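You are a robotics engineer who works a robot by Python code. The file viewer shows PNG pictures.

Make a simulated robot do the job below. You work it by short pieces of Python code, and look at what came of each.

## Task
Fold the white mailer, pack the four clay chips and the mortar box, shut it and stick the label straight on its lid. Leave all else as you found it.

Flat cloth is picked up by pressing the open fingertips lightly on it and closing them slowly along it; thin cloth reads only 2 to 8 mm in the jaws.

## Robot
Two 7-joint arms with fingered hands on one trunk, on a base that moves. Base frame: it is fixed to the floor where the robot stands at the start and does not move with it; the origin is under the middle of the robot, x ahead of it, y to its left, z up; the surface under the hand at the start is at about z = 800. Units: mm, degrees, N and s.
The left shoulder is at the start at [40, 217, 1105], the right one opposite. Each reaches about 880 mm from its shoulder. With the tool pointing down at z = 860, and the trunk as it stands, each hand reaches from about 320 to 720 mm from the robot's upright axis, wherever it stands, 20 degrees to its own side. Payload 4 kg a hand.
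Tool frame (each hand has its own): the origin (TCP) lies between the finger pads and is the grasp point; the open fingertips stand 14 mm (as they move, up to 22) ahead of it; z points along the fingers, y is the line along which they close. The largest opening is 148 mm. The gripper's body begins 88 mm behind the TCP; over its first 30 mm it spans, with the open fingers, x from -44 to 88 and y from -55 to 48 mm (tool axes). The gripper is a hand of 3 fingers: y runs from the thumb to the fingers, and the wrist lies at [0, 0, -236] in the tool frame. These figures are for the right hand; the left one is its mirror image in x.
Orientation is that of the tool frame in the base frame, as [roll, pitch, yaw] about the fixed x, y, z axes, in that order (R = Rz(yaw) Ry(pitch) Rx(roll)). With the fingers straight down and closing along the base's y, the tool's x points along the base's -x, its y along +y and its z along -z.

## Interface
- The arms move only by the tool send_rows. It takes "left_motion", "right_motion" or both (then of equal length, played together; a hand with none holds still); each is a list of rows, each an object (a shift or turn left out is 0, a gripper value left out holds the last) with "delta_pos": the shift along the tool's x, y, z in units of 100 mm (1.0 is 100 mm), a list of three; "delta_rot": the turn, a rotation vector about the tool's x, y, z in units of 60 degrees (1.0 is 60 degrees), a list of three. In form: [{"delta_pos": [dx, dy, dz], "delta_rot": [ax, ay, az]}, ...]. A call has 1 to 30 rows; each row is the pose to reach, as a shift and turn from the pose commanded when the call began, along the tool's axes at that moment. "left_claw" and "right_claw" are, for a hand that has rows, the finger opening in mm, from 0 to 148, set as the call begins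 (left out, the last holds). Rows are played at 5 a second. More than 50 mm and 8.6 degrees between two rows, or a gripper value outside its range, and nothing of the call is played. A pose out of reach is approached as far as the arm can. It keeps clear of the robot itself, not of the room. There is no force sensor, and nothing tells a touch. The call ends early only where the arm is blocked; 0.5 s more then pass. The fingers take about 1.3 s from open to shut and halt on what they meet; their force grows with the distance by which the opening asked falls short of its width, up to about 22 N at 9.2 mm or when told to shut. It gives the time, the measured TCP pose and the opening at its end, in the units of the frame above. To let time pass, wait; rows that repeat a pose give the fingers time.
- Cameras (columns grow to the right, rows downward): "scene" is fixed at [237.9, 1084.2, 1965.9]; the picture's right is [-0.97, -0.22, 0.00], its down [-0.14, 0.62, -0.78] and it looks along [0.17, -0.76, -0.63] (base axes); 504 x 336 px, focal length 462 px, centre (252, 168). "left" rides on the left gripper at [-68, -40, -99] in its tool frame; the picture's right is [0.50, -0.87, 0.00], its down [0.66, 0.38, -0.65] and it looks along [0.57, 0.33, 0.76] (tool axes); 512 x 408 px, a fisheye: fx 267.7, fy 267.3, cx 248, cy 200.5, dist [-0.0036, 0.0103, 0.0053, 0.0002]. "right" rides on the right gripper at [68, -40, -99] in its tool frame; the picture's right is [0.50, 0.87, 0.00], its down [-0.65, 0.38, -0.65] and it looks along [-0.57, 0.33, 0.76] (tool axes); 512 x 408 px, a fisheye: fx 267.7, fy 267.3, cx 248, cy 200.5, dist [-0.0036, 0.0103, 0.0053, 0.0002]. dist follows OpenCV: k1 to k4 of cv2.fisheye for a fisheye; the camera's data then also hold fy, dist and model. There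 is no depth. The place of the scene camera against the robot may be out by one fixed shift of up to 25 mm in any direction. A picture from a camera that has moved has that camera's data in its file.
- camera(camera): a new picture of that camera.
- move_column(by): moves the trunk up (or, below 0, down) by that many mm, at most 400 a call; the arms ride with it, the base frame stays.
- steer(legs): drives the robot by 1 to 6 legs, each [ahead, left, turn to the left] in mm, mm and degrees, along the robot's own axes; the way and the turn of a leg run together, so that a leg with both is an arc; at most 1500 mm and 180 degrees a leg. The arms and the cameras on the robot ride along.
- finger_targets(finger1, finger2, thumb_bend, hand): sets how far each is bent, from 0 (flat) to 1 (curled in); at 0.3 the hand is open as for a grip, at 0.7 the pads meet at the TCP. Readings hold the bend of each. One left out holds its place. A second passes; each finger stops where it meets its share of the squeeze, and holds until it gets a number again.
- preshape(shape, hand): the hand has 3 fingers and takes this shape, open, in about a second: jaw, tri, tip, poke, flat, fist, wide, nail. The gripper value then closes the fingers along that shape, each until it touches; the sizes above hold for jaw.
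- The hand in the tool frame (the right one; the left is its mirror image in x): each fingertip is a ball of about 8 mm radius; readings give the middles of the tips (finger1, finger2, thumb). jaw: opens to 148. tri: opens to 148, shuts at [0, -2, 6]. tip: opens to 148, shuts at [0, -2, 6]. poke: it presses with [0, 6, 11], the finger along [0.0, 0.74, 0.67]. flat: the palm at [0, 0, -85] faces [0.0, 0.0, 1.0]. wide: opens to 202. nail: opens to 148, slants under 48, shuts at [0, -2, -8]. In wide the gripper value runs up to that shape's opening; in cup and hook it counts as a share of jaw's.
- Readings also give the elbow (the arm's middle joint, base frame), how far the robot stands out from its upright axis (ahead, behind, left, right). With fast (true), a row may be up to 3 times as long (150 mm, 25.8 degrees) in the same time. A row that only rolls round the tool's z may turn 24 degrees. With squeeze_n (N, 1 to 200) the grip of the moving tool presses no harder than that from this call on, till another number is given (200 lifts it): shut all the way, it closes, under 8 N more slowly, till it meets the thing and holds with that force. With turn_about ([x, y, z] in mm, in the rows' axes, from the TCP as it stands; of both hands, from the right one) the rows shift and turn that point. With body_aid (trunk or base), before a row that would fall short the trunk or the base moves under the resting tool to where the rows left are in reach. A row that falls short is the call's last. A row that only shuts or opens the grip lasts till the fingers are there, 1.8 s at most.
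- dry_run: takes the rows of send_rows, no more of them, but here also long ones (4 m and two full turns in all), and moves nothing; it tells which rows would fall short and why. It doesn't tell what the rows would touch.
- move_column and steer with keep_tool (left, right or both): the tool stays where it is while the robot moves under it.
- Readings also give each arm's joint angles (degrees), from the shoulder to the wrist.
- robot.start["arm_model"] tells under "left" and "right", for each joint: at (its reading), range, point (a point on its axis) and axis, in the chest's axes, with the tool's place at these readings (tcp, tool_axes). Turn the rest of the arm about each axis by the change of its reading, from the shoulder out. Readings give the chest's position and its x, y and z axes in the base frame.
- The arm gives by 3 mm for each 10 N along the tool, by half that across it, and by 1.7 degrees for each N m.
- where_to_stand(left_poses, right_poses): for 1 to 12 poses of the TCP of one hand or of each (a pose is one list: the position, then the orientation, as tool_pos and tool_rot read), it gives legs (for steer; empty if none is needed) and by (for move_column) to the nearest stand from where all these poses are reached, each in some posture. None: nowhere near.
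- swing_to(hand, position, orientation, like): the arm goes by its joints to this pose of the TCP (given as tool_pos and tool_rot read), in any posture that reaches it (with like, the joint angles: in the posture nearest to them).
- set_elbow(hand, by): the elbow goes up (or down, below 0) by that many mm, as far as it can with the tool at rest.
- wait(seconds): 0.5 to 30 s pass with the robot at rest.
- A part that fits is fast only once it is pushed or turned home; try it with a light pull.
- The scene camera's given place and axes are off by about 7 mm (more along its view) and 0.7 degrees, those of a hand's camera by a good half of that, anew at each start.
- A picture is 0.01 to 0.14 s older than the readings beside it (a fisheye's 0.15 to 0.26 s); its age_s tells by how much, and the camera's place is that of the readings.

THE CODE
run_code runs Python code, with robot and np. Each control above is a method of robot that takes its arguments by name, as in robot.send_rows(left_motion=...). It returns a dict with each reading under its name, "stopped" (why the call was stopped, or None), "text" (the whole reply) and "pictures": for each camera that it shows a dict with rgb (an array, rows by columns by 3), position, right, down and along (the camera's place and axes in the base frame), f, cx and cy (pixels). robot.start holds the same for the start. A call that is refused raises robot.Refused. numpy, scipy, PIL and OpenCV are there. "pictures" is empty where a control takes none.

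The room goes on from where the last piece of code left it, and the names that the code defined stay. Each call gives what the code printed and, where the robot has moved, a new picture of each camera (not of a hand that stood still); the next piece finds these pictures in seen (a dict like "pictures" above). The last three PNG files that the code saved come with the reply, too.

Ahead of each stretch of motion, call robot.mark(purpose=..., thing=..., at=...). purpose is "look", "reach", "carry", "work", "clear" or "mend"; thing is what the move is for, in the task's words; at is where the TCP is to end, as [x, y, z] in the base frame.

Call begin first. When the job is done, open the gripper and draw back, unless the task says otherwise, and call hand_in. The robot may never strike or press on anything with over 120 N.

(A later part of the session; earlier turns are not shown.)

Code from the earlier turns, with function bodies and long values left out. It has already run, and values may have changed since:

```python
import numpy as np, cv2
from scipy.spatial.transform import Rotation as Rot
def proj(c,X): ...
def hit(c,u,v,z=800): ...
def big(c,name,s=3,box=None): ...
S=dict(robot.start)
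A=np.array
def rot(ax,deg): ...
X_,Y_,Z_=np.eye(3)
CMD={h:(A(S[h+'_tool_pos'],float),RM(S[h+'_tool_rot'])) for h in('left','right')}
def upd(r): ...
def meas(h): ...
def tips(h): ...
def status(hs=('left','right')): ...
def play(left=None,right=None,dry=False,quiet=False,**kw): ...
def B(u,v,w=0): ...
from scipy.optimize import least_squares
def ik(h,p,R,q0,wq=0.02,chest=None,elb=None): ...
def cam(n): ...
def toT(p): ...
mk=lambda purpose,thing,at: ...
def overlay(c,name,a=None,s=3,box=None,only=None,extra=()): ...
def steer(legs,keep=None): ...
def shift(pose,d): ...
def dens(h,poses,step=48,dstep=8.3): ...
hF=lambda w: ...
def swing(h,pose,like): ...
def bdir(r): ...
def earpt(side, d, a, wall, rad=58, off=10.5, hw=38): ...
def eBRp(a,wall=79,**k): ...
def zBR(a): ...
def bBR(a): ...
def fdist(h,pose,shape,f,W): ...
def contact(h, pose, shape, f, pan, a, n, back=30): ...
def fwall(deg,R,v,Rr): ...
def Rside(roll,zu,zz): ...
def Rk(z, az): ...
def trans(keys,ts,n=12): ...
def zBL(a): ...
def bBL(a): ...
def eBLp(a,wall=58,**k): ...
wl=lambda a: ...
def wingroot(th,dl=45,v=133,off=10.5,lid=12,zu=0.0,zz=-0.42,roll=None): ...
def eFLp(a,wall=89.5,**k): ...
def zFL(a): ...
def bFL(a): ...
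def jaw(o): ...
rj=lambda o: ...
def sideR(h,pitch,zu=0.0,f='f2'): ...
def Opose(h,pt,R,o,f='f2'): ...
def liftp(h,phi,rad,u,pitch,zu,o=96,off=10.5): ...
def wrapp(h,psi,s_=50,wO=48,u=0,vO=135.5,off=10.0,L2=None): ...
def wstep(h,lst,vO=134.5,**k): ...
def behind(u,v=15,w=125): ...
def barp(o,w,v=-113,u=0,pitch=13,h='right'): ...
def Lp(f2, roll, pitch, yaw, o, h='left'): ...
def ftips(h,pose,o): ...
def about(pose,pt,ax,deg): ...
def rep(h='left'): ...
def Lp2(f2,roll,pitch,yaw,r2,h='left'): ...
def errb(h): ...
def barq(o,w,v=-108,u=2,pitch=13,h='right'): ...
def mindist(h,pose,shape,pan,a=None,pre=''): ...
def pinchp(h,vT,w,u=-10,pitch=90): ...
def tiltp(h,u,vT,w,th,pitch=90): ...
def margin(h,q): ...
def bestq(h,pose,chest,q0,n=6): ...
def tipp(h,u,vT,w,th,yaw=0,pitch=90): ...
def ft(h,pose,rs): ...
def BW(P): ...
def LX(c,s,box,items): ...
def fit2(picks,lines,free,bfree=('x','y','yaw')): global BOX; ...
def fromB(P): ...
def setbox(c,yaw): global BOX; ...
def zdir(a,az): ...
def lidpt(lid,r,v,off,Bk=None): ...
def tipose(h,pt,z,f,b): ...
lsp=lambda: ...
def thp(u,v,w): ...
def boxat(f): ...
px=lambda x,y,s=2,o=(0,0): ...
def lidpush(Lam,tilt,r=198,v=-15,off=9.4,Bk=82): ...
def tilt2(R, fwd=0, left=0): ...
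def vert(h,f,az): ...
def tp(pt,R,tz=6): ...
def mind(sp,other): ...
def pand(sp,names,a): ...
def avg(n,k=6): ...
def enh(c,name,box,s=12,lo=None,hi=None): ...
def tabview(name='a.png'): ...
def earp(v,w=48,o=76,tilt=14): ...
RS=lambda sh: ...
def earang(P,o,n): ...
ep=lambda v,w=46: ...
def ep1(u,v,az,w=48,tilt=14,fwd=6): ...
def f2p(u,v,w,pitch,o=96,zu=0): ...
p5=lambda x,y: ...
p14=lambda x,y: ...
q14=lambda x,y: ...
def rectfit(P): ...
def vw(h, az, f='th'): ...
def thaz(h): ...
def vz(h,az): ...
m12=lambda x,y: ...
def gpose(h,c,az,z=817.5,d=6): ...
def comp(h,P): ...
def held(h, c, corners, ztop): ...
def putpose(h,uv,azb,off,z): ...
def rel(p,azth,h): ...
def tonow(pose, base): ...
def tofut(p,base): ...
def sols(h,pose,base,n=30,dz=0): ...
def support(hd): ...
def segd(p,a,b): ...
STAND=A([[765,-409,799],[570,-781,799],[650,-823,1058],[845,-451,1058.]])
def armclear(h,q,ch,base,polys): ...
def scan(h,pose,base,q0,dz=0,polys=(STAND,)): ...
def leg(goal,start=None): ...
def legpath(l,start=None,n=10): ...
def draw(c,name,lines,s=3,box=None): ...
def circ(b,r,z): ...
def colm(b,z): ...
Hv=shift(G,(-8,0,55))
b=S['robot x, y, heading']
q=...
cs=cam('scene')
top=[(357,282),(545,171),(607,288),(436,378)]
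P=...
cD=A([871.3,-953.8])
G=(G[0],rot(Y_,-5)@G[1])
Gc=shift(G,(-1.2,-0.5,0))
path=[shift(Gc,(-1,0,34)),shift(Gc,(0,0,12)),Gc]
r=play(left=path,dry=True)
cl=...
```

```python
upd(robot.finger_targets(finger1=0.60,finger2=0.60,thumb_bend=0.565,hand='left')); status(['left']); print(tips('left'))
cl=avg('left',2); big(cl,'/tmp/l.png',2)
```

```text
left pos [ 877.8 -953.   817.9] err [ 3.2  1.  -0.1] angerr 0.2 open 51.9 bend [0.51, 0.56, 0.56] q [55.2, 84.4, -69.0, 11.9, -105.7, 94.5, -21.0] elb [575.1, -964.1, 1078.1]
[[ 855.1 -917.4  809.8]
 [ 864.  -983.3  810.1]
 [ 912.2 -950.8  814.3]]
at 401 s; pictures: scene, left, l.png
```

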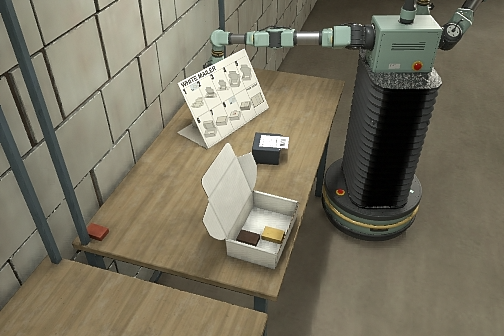

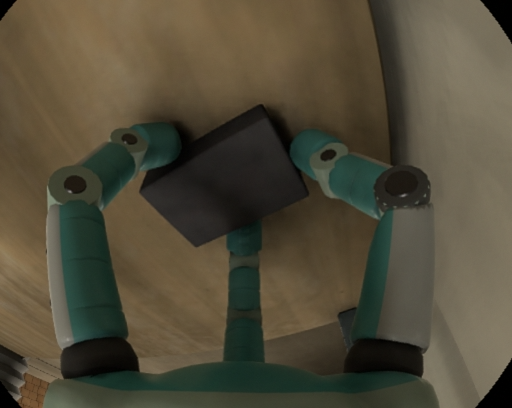

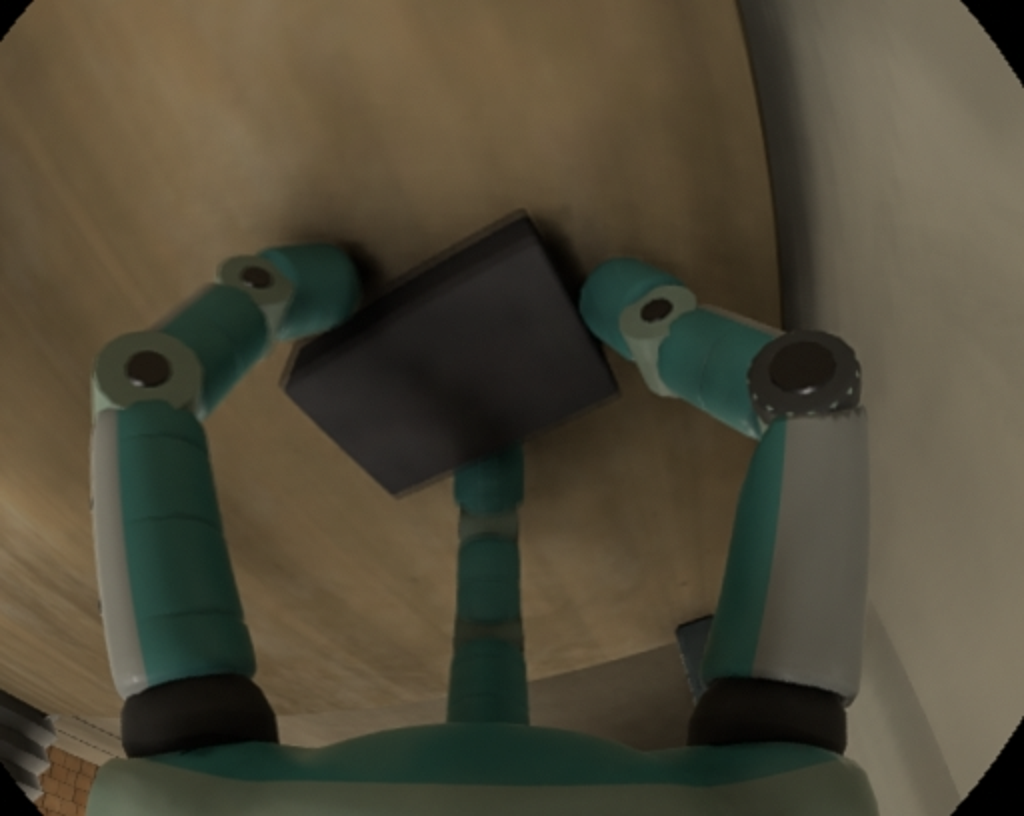

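```python
r=robot.camera(camera='left'); print(r.keys()); print(r['text'][:700])
cl=avg('left',2); big(cl,'/tmp/l.png',2)
```

```text
dict_keys(['stopped', 'text', 'taken', 'pictures'])
taken
at 401 s; pictures: l.png
```

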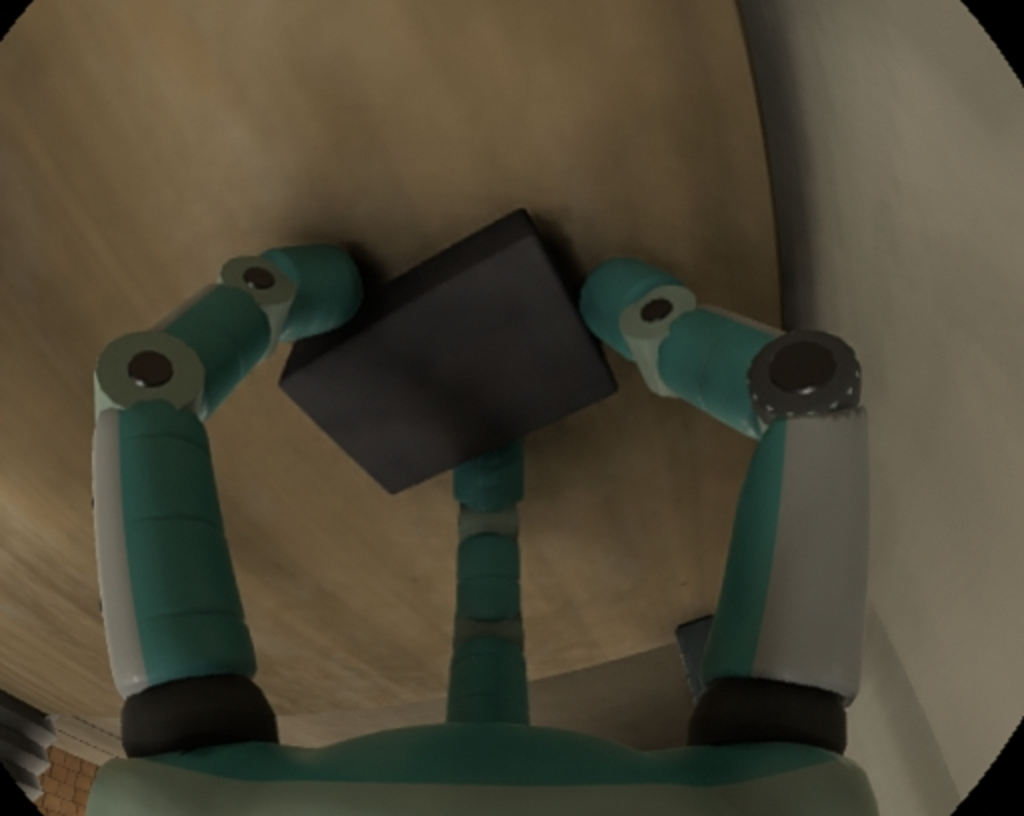

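```python
mk('carry','dark clay chip',B(36,-46,19))
P0=CMD['left']
play(left=[shift(P0,(-1,0,5)),shift(P0,(-3,0,14)),shift(P0,(-7,0,32))])
print(tips('left'))
cl=avg('left',2); big(cl,'/tmp/l.png',2)
```

```text
["left joints allow a turn about the tool's z of: [160.0, -180.0]"]
left pos [ 869.1 -953.3  849.6] err [ 1.5  0.7 -0.4] angerr 0.1 open 46.2 bend [0.55, 0.59, 0.56] q [51.8, 94.7, -69.4, 32.6, -102.7, 93.4, -9.1] elb [570.7, -911.7, 1115.4]
[[ 849.8 -923.2  841.1]
 [ 858.  -977.4  842.1]
 [ 903.5 -951.2  846.1]]
at 402 s; pictures: scene, left, l.png
```

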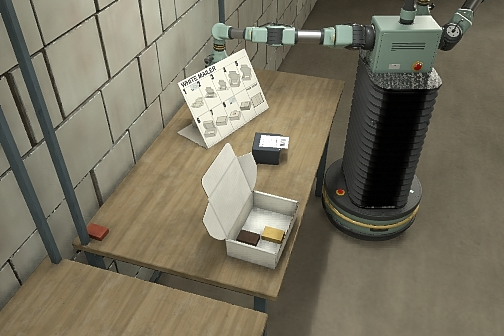

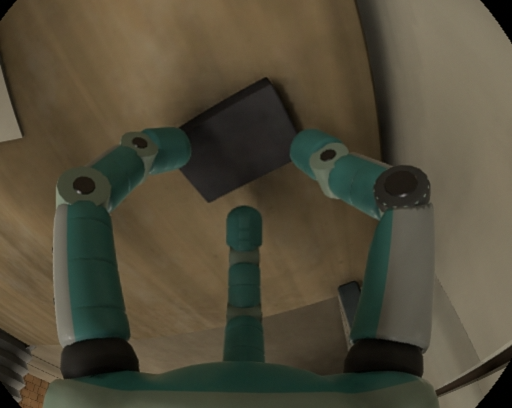

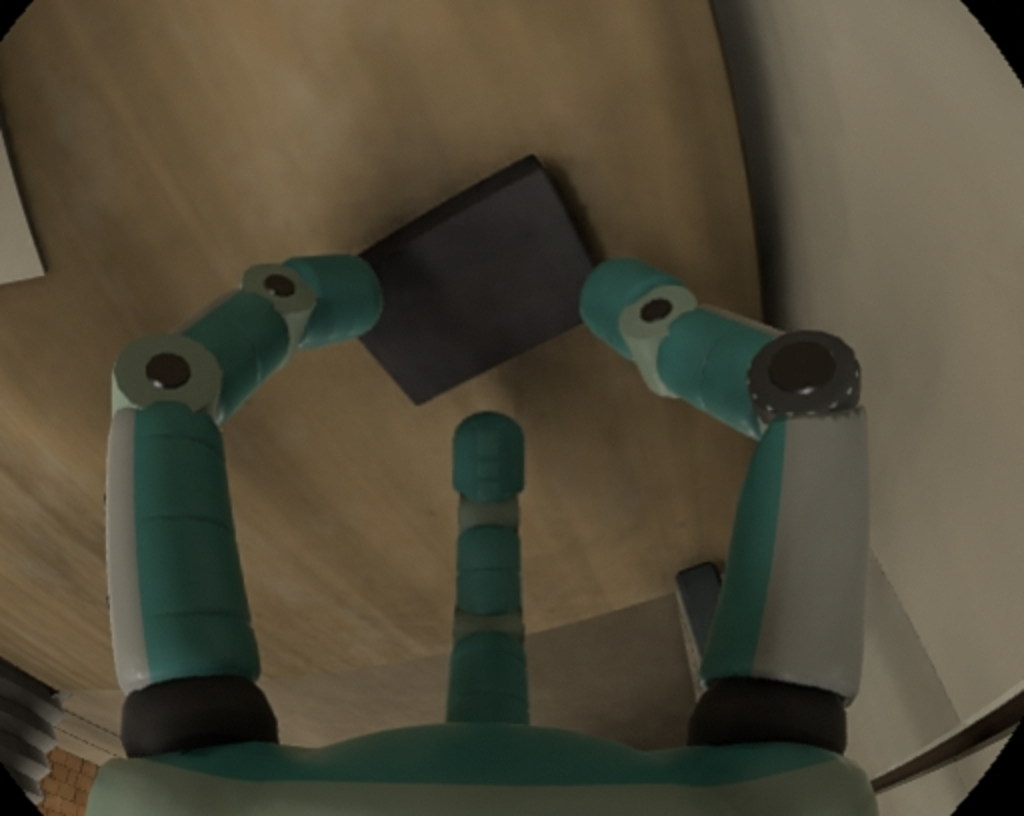

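```python
cl=avg('left',3)
P=A([hit(cl,*px(*q),818.5) for q in[(543,168),(418,405)]]); print(P,P.mean(0),np.linalg.norm(P[0]-P[1]))
Q=A([hit(cl,*px(*q),799.5) for q in[(533,155),(361,253)]]); print(Q,np.degrees(np.arctan2(*(Q[0]-Q[1])[1::-1])))
Q=A([hit(cl,*px(*q),818.5) for q in[(582,323),(418,405)]]); print(Q,np.degrees(np.arctan2(*(Q[0]-Q[1])[1::-1])))
enh(cl,'/tmp/l.png',(165,70,315,210),7,lo=10,hi=130)
```

```text
[[ 904.3 -919.3  818.5]
 [ 839.4 -970.2  818.5]] [ 871.9 -944.7  818.5] 82.41918251084967
[[ 904.2 -920.1  799.5]
 [ 845.7 -923.4  799.5]] 3.209051598065635
[[ 896.6 -966.8  818.5]
 [ 839.4 -970.2  818.5]] 3.4109462978728766
at 402 s; pictures: l.png
```

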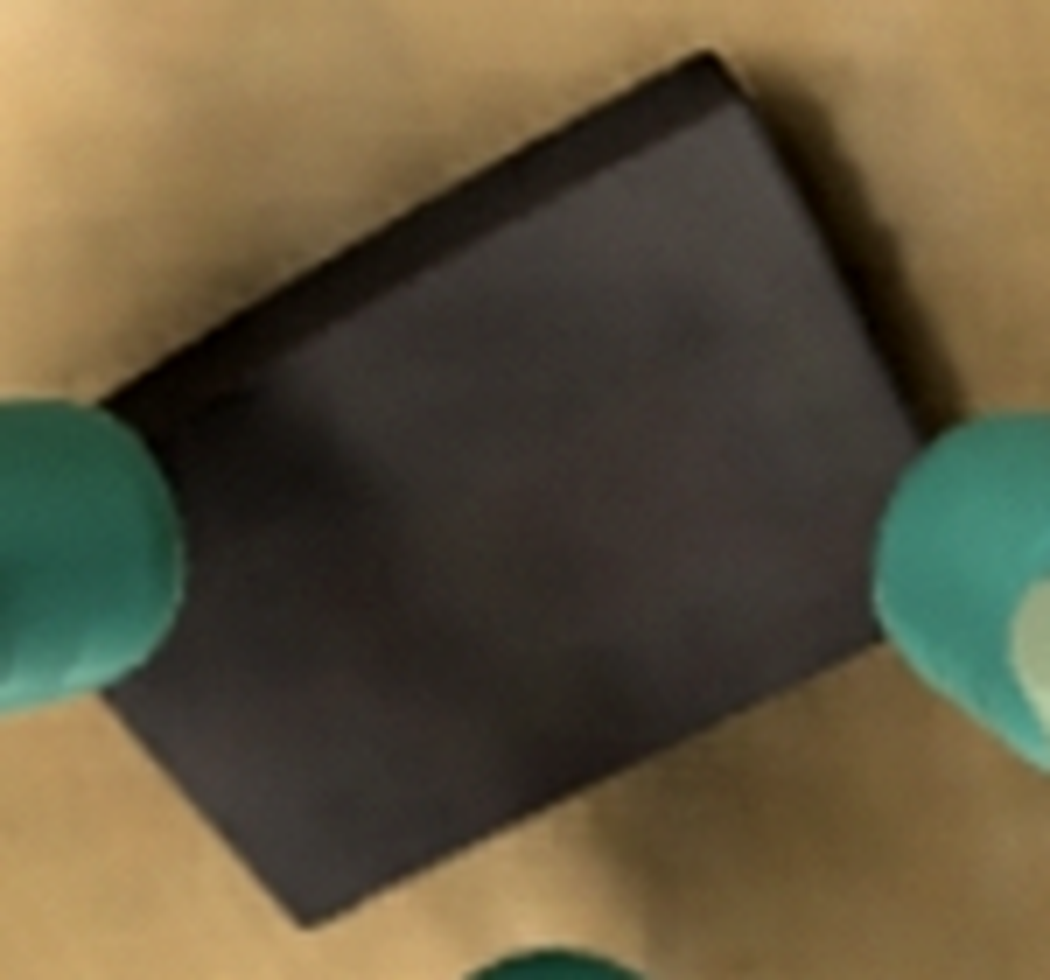

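```python
cD=A([871.9,-944.7]); G=gpose('left',cD,3.4,z=820,d=5); G=(G[0],rot(Y_,-5)@G[1])
Gc=shift(G,(-3,-1.2,0))
path=[shift(Gc,(-3,-3,29)),shift(Gc,(-1,0,24)),shift(Gc,(0,0,12)),Gc]
mk('mend','dark clay chip',G[0])
r=play(left=path,dry=True)
if 'every row is in reach' in r['text']:
    play(left=path,left_claw=88)
    print(tips('left'))
    cl=avg('left',2); big(cl,'/tmp/l.png',2)
```

```text
every row is in reach
left fingertips at the last pose, as now bent (base frame): [[856.0, -916.0, 812.0], [864.0, -969.0, 811.0], [909.0, -944.0, 816.0]]
["left joints allow a turn about the tool's z of: [150.0, -200.0]"]
left pos [ 875.6 -947.   819. ] err [ 1.7 -1.4 -1. ] angerr 0.2 open 88.2 bend [0.46, 0.46, 0.46] q [48.3, 88.2, -69.5, 19.3, -98.1, 91.9, -17.6] elb [574.0, -943.0, 1084.5]
[[ 847.6 -903.4  810.6]
 [ 852.8 -993.3  811. ]
 [ 927.1 -943.5  817.5]]
at 404 s; pictures: scene, left, l.png
```

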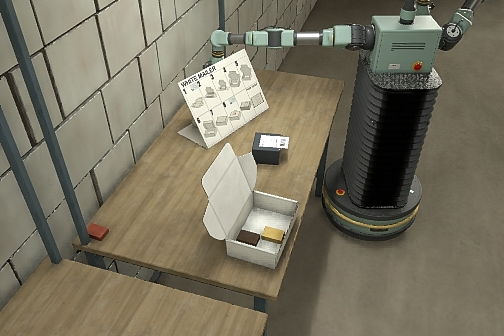

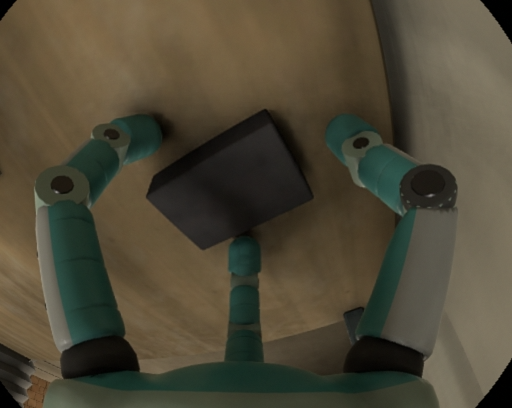

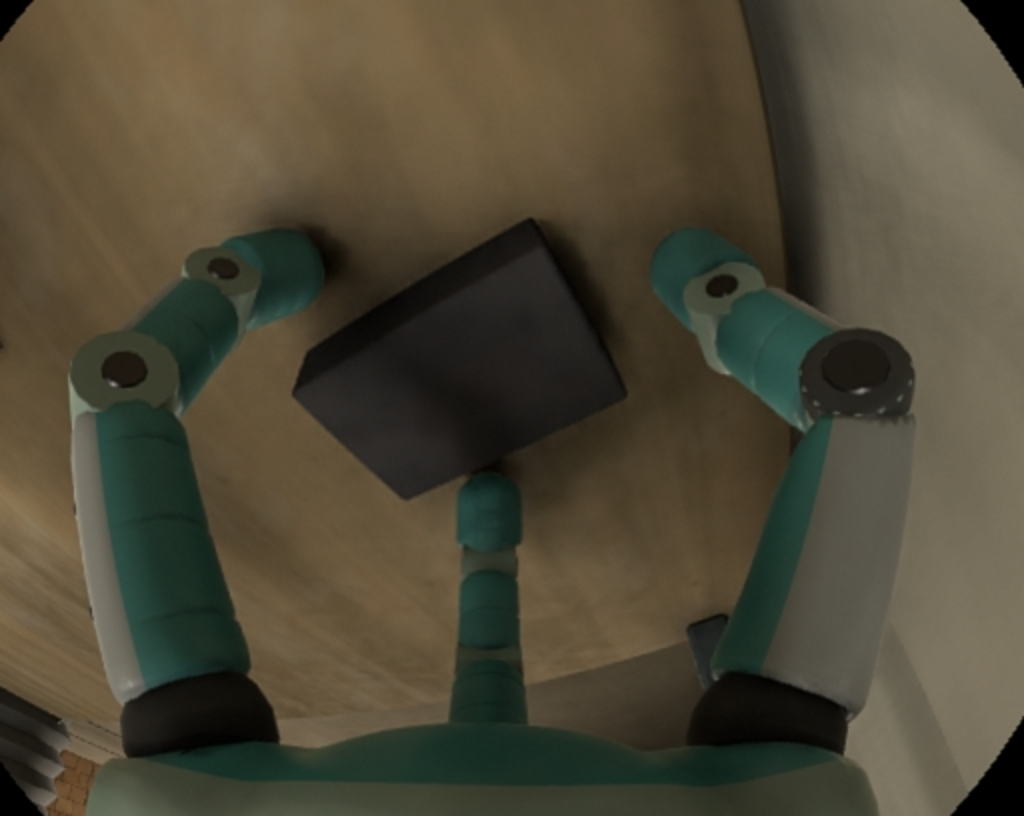

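```python
P1=shift(CMD['left'],(1.2,2,1.2))
play(left=[P1]*6,left_claw=0,squeeze_n=12)
print(tips('left'))
cl=avg('left',2); big(cl,'/tmp/l.png',2)
```

```text
["left joints allow a turn about the tool's z of: [150.0, -200.0]"]
left pos [ 875.9 -945.3  819.6] err [ 0.8 -1.7 -1.6] angerr 0.1 open 49.9 bend [0.57, 0.55, 0.58] q [48.8, 88.2, -69.2, 18.8, -98.8, 92.4, -18.2] elb [574.0, -943.0, 1084.5]
[[ 858.4 -917.7  812.3]
 [ 860.7 -978.9  812.4]
 [ 907.  -943.2  816.7]]
at 406 s; pictures: scene, left, l.png
```

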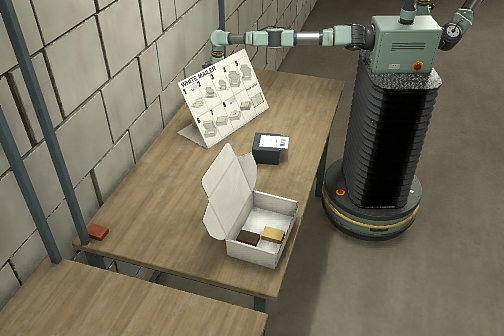

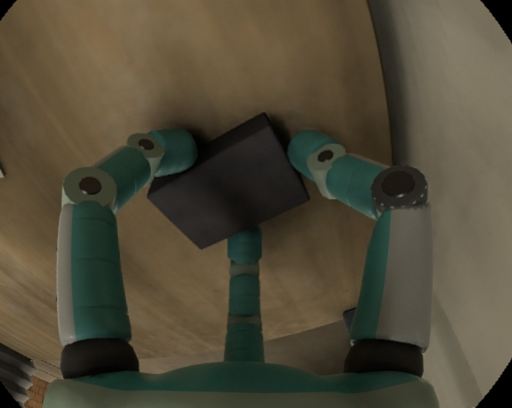

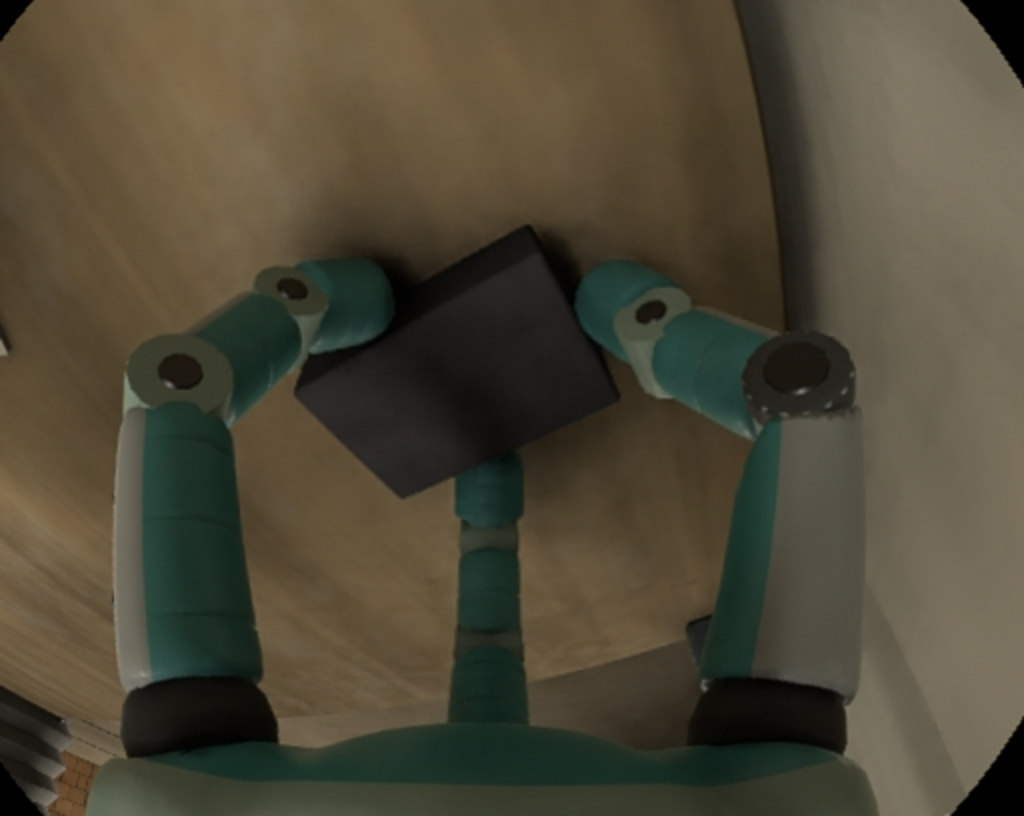

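```python
mk('carry','dark clay chip',B(36,-46,19))
P0=CMD['left']
play(left=[shift(P0,(-1,0,5)),shift(P0,(-3,0,14)),shift(P0,(-7,0,32))])
print(tips('left'))
cl=avg('left',2); big(cl,'/tmp/l.png',2)
```

```text
["left joints allow a turn about the tool's z of: [160.0, -180.0]"]
left pos [ 868.8 -944.9  852. ] err [ 0.7 -1.3 -1.2] angerr 0.2 open 47.7 bend [0.58, 0.55, 0.59] q [48.3, 95.3, -68.0, 31.7, -100.4, 93.2, -11.6] elb [570.9, -907.2, 1116.6]
[[ 851.5 -917.9  845.4]
 [ 854.6 -977.2  845.3]
 [ 895.2 -943.5  849.3]]
at 407 s; pictures: scene, left, l.png
```

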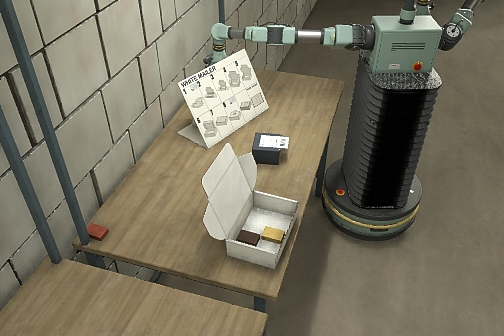

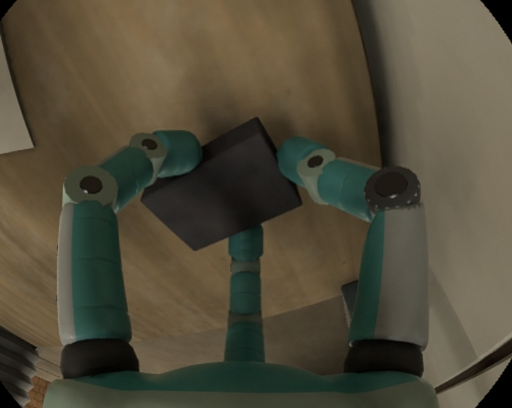

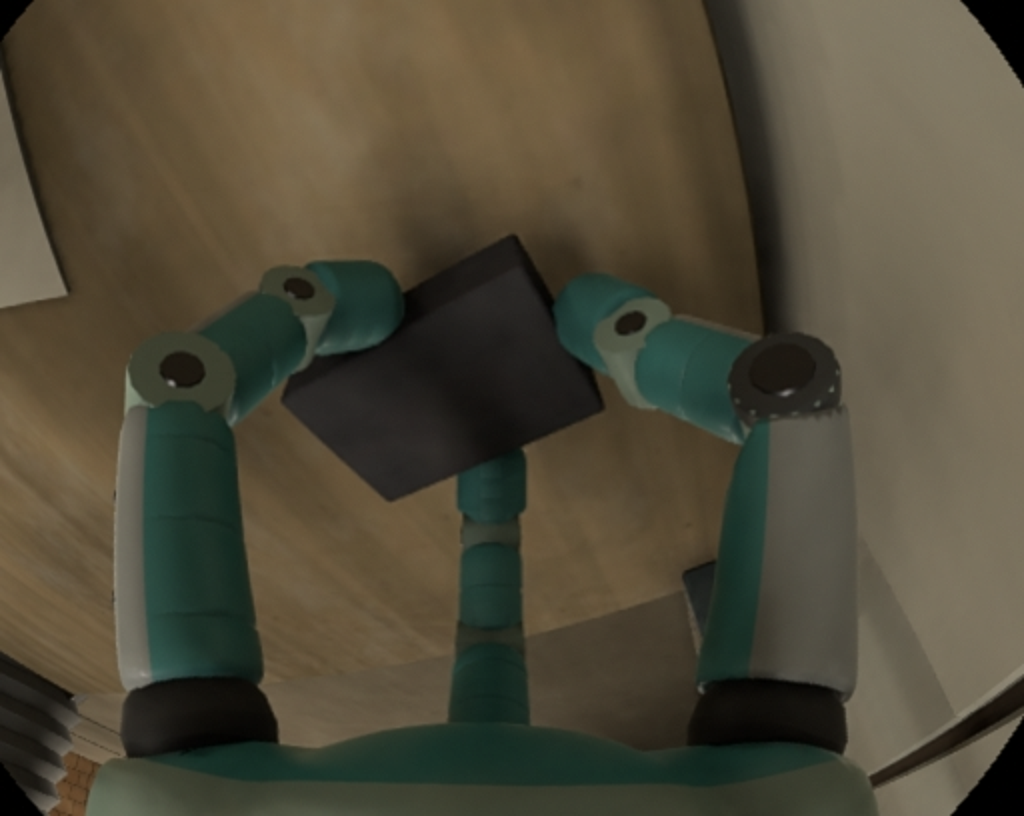

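```python
path=dens('left',[(A([815,-1000,945.]),rot(Y_,-4)@vz('left',6)),(A([600,-1090,965.]),vz('left',35))],step=42)
q=A(S['left_joint angles'],float); b=S['robot x, y, heading']
for P in path:
    q,e,pts=ik('left',*P,q,0.05); print(P[0],'e%.1f'%e,q,'clr %.0f'%armclear('left',q,None,b,[STAND]))
r=play(left=path,dry=True)
if 'every row is in reach' in r['text']:
    play(left=path); print(S['left_fingertips'])
    cl=avg('left',2); big(cl,'/tmp/l.png',2)
```

```text
[ 850.4 -962.4  883.8] e0.0 [  47.5  100.8  -63.6   45.6 -104.6   95.5   -1.9] clr 54
[ 832.7 -981.2  914.4] e0.0 [  45.3  104.1  -57.6   53.9 -108.3   99.8    3.7] clr 69
[  815. -1000.   945.] e0.0 [  42.1  106.5  -50.8   59.9 -111.1  104.5    7.7] clr 88
[  779.2 -1015.    948.3] e0.0 [  46.5  110.1  -54.5   72.3 -110.3  103.9   21.5] clr 93
[  743.3 -1030.    951.7] e0.0 [  49.3  112.4  -55.7   82.6 -110.4  104.5   34. ] clr 100
[  707.5 -1045.    955. ] e0.0 [  51.5  113.9  -55.5   91.5 -110.9  105.7   45.8] clr 107
[  671.7 -1060.    958.3] e0.0 [  53.3  114.5  -54.6   99.5 -111.4  107.4   57.2] clr 113
[  635.8 -1075.    961.7] e0.0 [  54.9  114.3  -53.1  106.7 -111.9  109.6   68.5] clr 116
[  600. -1090.   965.] e0.0 [  56.3  113.2  -51.   113.3 -112.3  112.1   79.8] clr 115
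every row is in reach
left fingertips at the last pose, as now bent (base frame): [[573.0, -1075.0, 960.0], [605.0, -1125.0, 959.0], [622.0, -1075.0, 960.0]]
["left joints allow a turn about the tool's z of: [250.0, -100.0]"]
left pos [  599.6 -1091.6   961.8] err [-0.4 -1.6 -3.2] angerr 0.2 open 46.6 bend [0.57, 0.55, 0.59] q [63.5, 112.0, -55.1, 113.1, -116.3, 116.9, 77.2] elb [528.1, -818.9, 1166.2]
[[-27.9, 17.0, 5.0], [29.0, 17.4, 6.2], [0.2, -26.1, 4.9]]
at 410 s; pictures: scene, left, l.png
```

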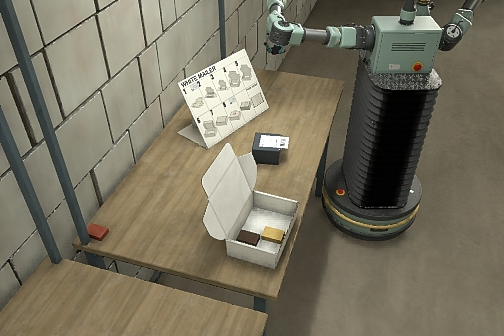

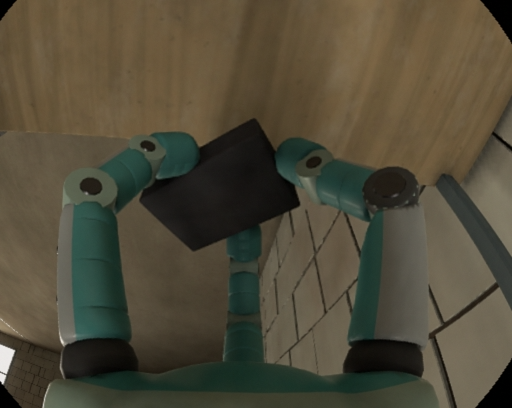

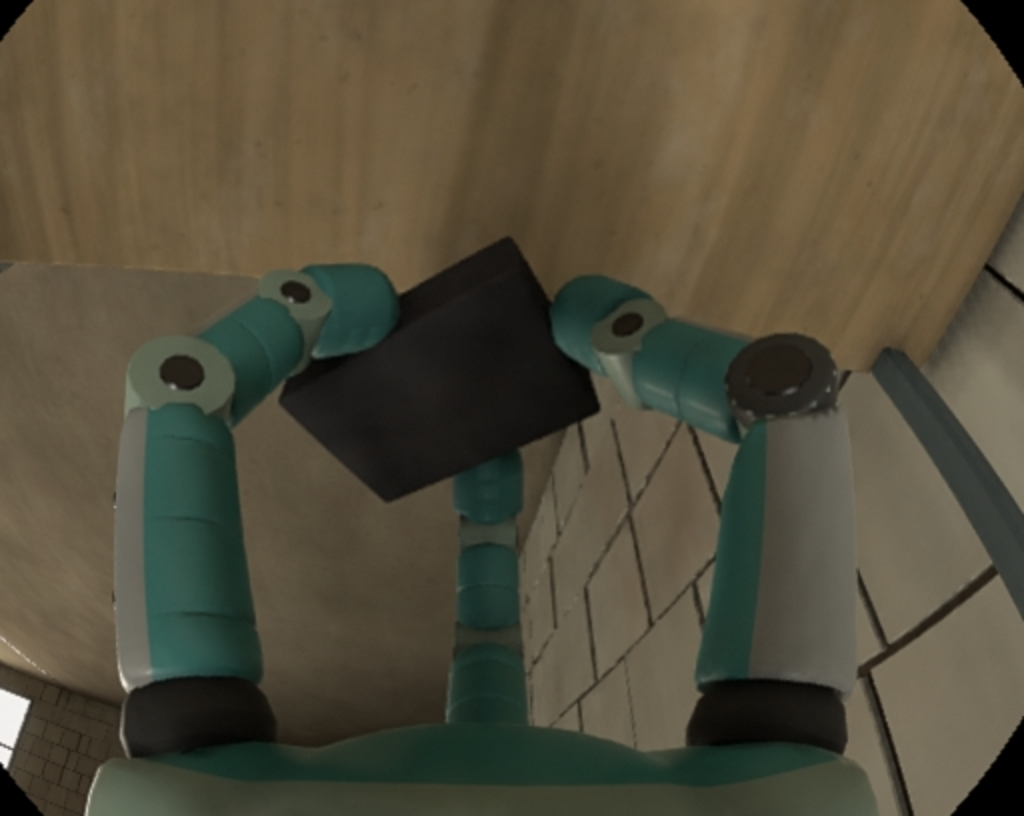

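```python
Hc=rel((440,170,975),192,'left')
q,e,pts=ik('left',*Hc,[130,53,-125,107,-99,99,-143],0.05); print(q,e,pts[3])
swing('left',Hc,[130,53,-125,107,-99,99,-143]); print(S['left_fingertips'])
cl=cam('left'); big(cl,'/tmp/l.png',2)
b=S['robot x, y, heading']
l1=leg((-120,-930,-76.7)); 
st=(-120,-930,-76.7); l2=leg((-125,-600,0),st); l3=leg((-110,0,0),(-125,-600,0))
print(l1,l2,l3)
for bb in legpath(l2,st)+legpath(l3,(-125,-600,0),5):
    hp=tofut(CMD['left'][0],bb); hr=tofut(CMD['right'][0],bb)
    print(np.round(bb),'gap %.0f'%(-269.5-toT(A([bb[0],bb[1],0]))[0]-support(bb[2])),hp,hr)
```

```text
[ 122.3   35.3 -114.9  110.1  -94.3   92.5 -129.2] 0.022428137409542487 [  458.6 -1207.9  1259.5]
None
left pos [  256.  -1394.2   975.2] err [-0.3  0.1  0.2] angerr 0.1 open 45.5 bend [0.57, 0.55, 0.6] q [122.2, 36.3, -113.1, 111.8, -95.4, 94.0, -128.2] elb [464.4, -1208.5, 1257.4]
[[-27.1, 17.9, 5.0], [30.8, 17.6, 7.3], [0.2, -26.1, 4.9]]
[-98.4, -89.4, 0.0] [-225.1, 275.8, 76.7] [15.0, 600.0, 0.0]
[-120. -930.  -77.] gap 162 [  146.7 -1319.1   975. ] [ -225.3 -1401.6   963. ]
[-100. -900.  -69.] gap 129 [  215.9 -1250.4   975. ] [ -141.7 -1381.8   963. ]
[ -85. -868.  -61.] gap 103 [  275.4 -1173.1   975. ] [  -61.5 -1351.1   963. ]
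[ -74. -835.  -54.] gap 85 [  324.  -1088.5   975. ] [   13.9 -1309.9   963. ]
[ -67. -800.  -46.] gap 75 [ 360.9 -998.2  975. ] [   83.1 -1259.    963. ]
[ -65. -764.  -38.] gap 73 [ 385.4 -903.8  975. ] [  144.9 -1199.3   963. ]
[ -68. -729.  -31.] gap 79 [ 397.1 -807.   975. ] [  198.2 -1131.9   963. ]
[ -76. -694.  -23.] gap 94 [ 395.8 -709.5  975. ] [  242.  -1058.1   963. ]
[ -88. -661.  -15.] gap 116 [ 381.4 -613.   975. ] [ 275.6 -979.   963. ]
[-104. -629.   -8.] gap 145 [ 354.3 -519.3  975. ] [ 298.3 -896.1  963. ]
[-125. -600.    0.] gap 166 [ 315. -430.  975.] [ 309.7 -811.   963. ]
[-125. -600.    0.] gap 166 [ 315. -430.  975.] [ 309.7 -811.   963. ]
[-122. -480.    0.] gap 172 [ 318. -310.  975.] [ 312.7 -691.   963. ]
[-119. -360.    0.] gap 179 [ 321. -190.  975.] [ 315.7 -571.   963. ]
[-116. -240.    0.] gap 186 [324. -70. 975.] [ 318.7 -451.   963. ]
[-113. -120.    0.] gap 192 [327.  50. 975.] [ 321.7 -331.   963. ]
[-110.    0.    0.] gap 199 [330. 170. 975.] [ 324.7 -211.   963. ]
at 415 s; pictures: scene, left, l.png
```

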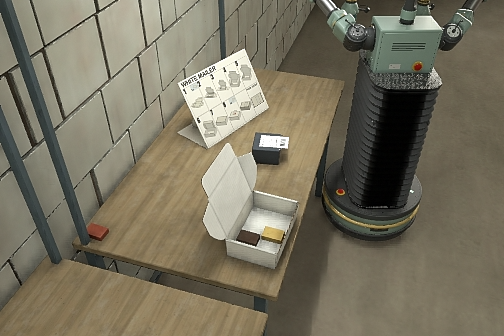

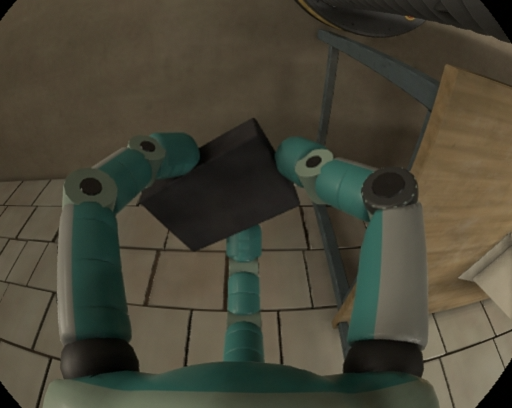

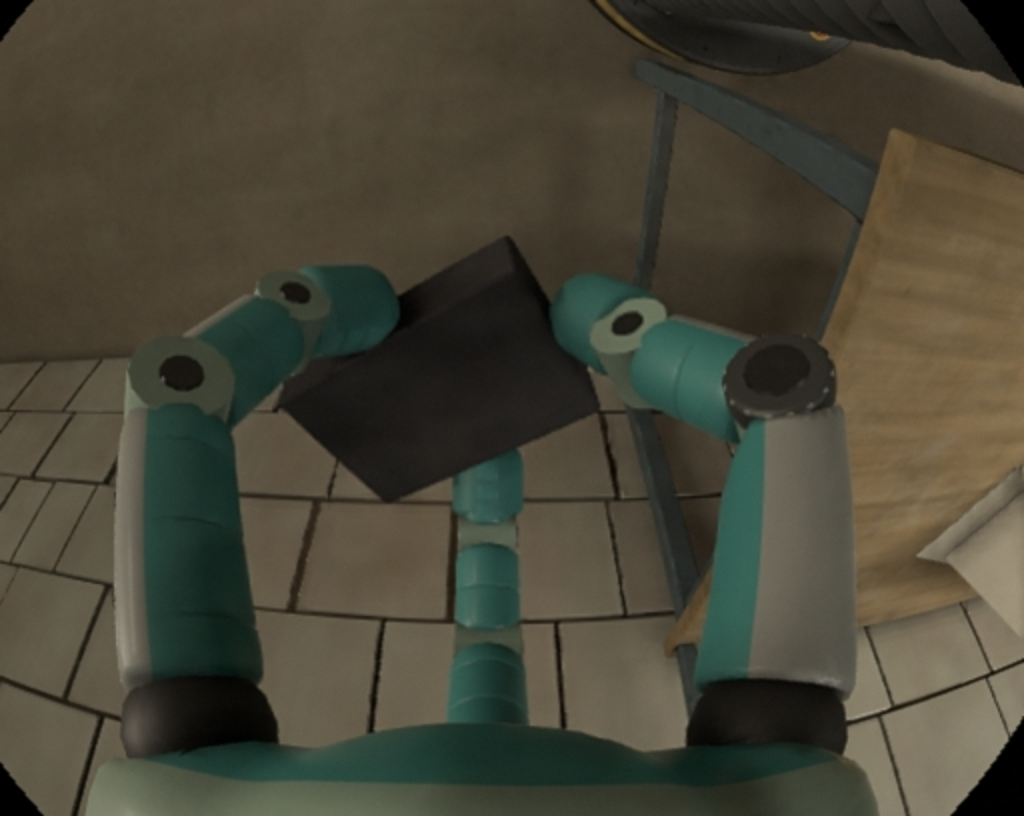

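```python
mk('carry','dark clay chip and mortar box',B(21,-46,19))
steer([l1,l2,l3])
for h in CMD: CMD[h]=meas(h)
print(S['left_fingertips'],S['right_fingertips'])
cl=cam('left'); cr=cam('right'); cs=avg('scene',3); overlay(cs,'/tmp/s.png',s=6,box=(195,120,345,285)); overlay(cl,'/tmp/l.png',s=2); overlay(cr,'/tmp/r.png',s=2)
```

```text
base [-97.7  21.3  -0.2] None
left pos [341.8 187.6 974.7] err [-1.1 -2.2 -0.3] angerr 0.2 open 45.5 bend [0.57, 0.55, 0.6] q [122.2, 36.4, -113.1, 112.0, -95.4, 94.0, -128.1] elb [206.6, 432.3, 1256.1]
right pos [ 334.4 -194.6  961.7] err [-1.9 -3.4 -1.3] angerr 0.2 open 43.4 bend [0.56, 0.57, 0.55] q [128.4, 41.1, -124.1, 114.4, -91.9, 87.1, 31.0] elb [176.2, -414.7, 1267.5]
[[-27.1, 17.9, 5.0], [29.9, 18.7, 5.6], [0.2, -26.1, 4.9]] [[28.3, 16.3, 7.5], [-27.7, 15.9, 6.3], [0.0, -34.6, 5.9]]
at 423 s; pictures: scene, right, left, s.png, l.png, r.png
```

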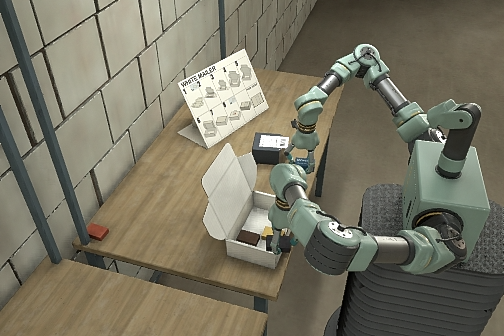

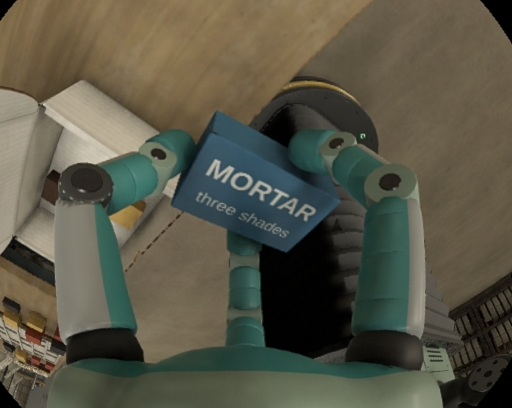

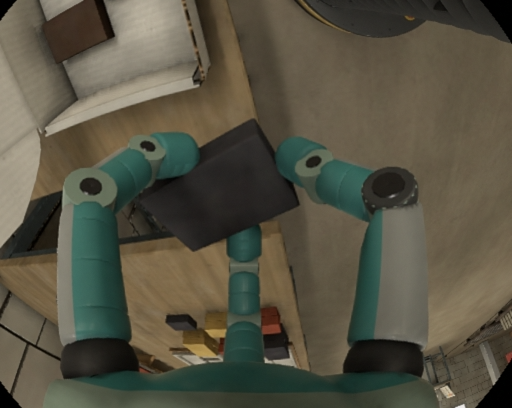

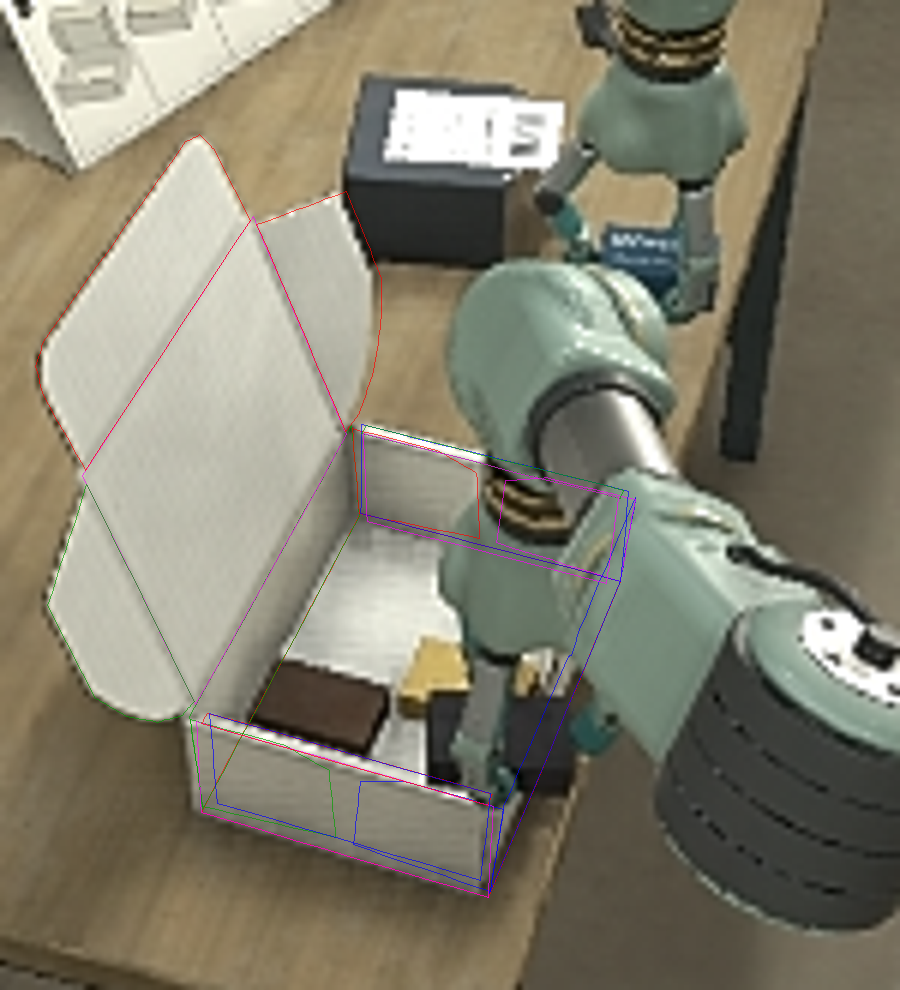

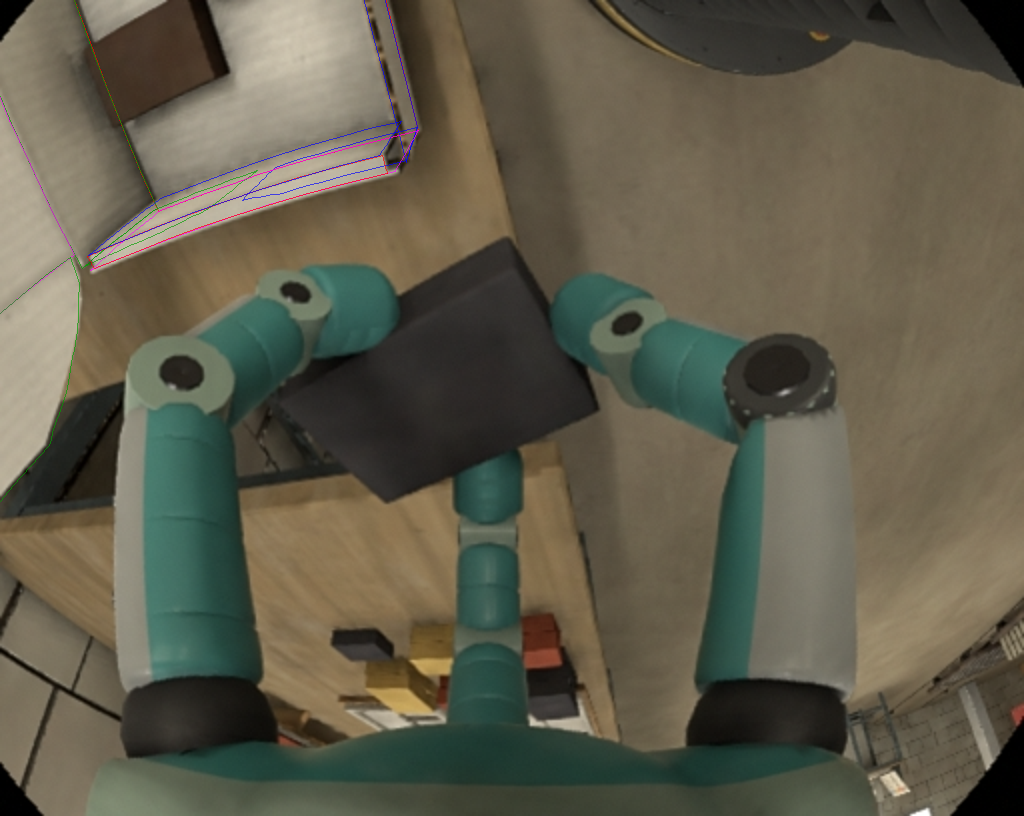

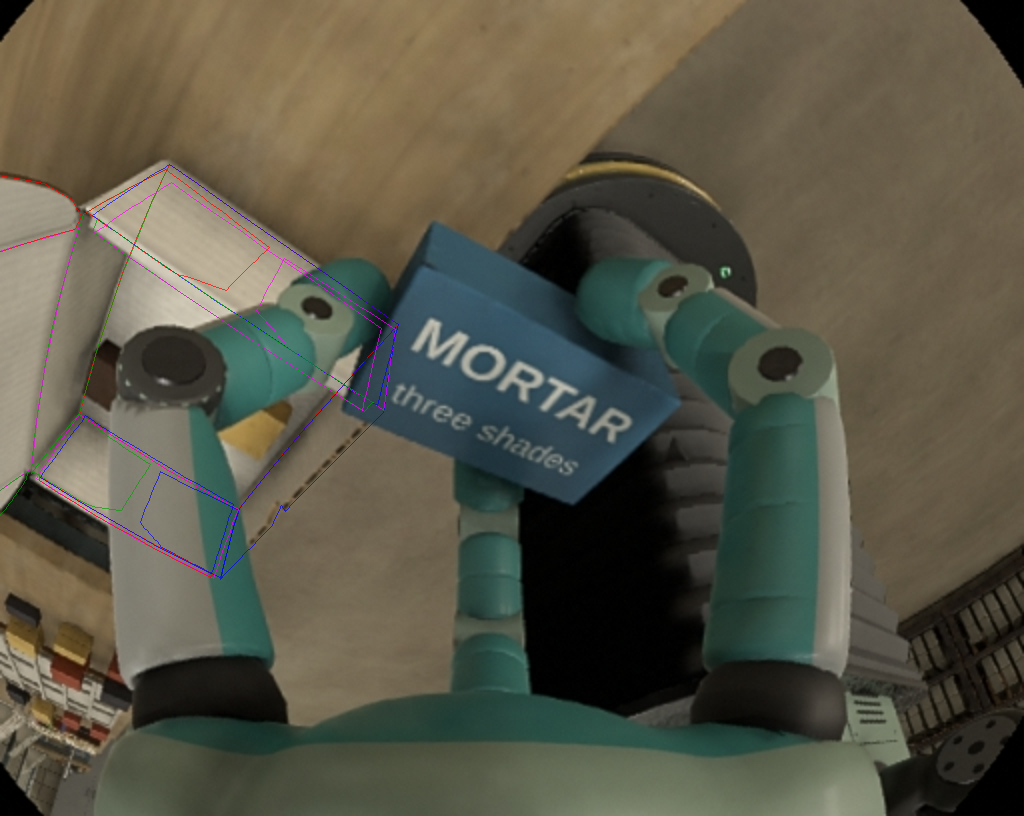

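```python
cl=avg('left',4); enh(cl,'/tmp/l.png',(130,110,310,260),6,lo=10,hi=90)
def slab(h,c,obs,dims,x0=(0,12,10)):
    # obs: list of ((sx,sy,sz),(x,y) in the 2x picture); sx across, sy along (thumb end -1), sz top -1 / bottom +1
    p,R=meas(h)
    def f(x):
        Rr=Rot.from_rotvec(np.radians(x[3:6])).as_matrix()
        P=A([R@(x[:3]+Rr@(A(s)*A(dims)/2))+p for s,_ in obs]); return (proj(c,P)-A([px(*q) for _,q in obs])).ravel()
    s=least_squares(f,np.r_[x0,0,0,0.]); print('centre',s.x[:3],'rotvec',s.x[3:],'res',np.abs(s.fun).max().round(1))
    return s.x[:3],Rot.from_rotvec(np.radians(s.x[3:6])).as_matrix()
oD,RD=slab('left',cl,[((-1,1,-1),(279,405)),((1,1,-1),(388,502)),((1,-1,-1),(600,408)),((-1,-1,1),(508,237)),((-1,1,1),(289,378))],(46.5,68.5,20))
```

```text
centre [ 3.2 12.1 11.8] rotvec [-7.7 -2.7  1.6] res 6.2
at 423 s; pictures: l.png
```

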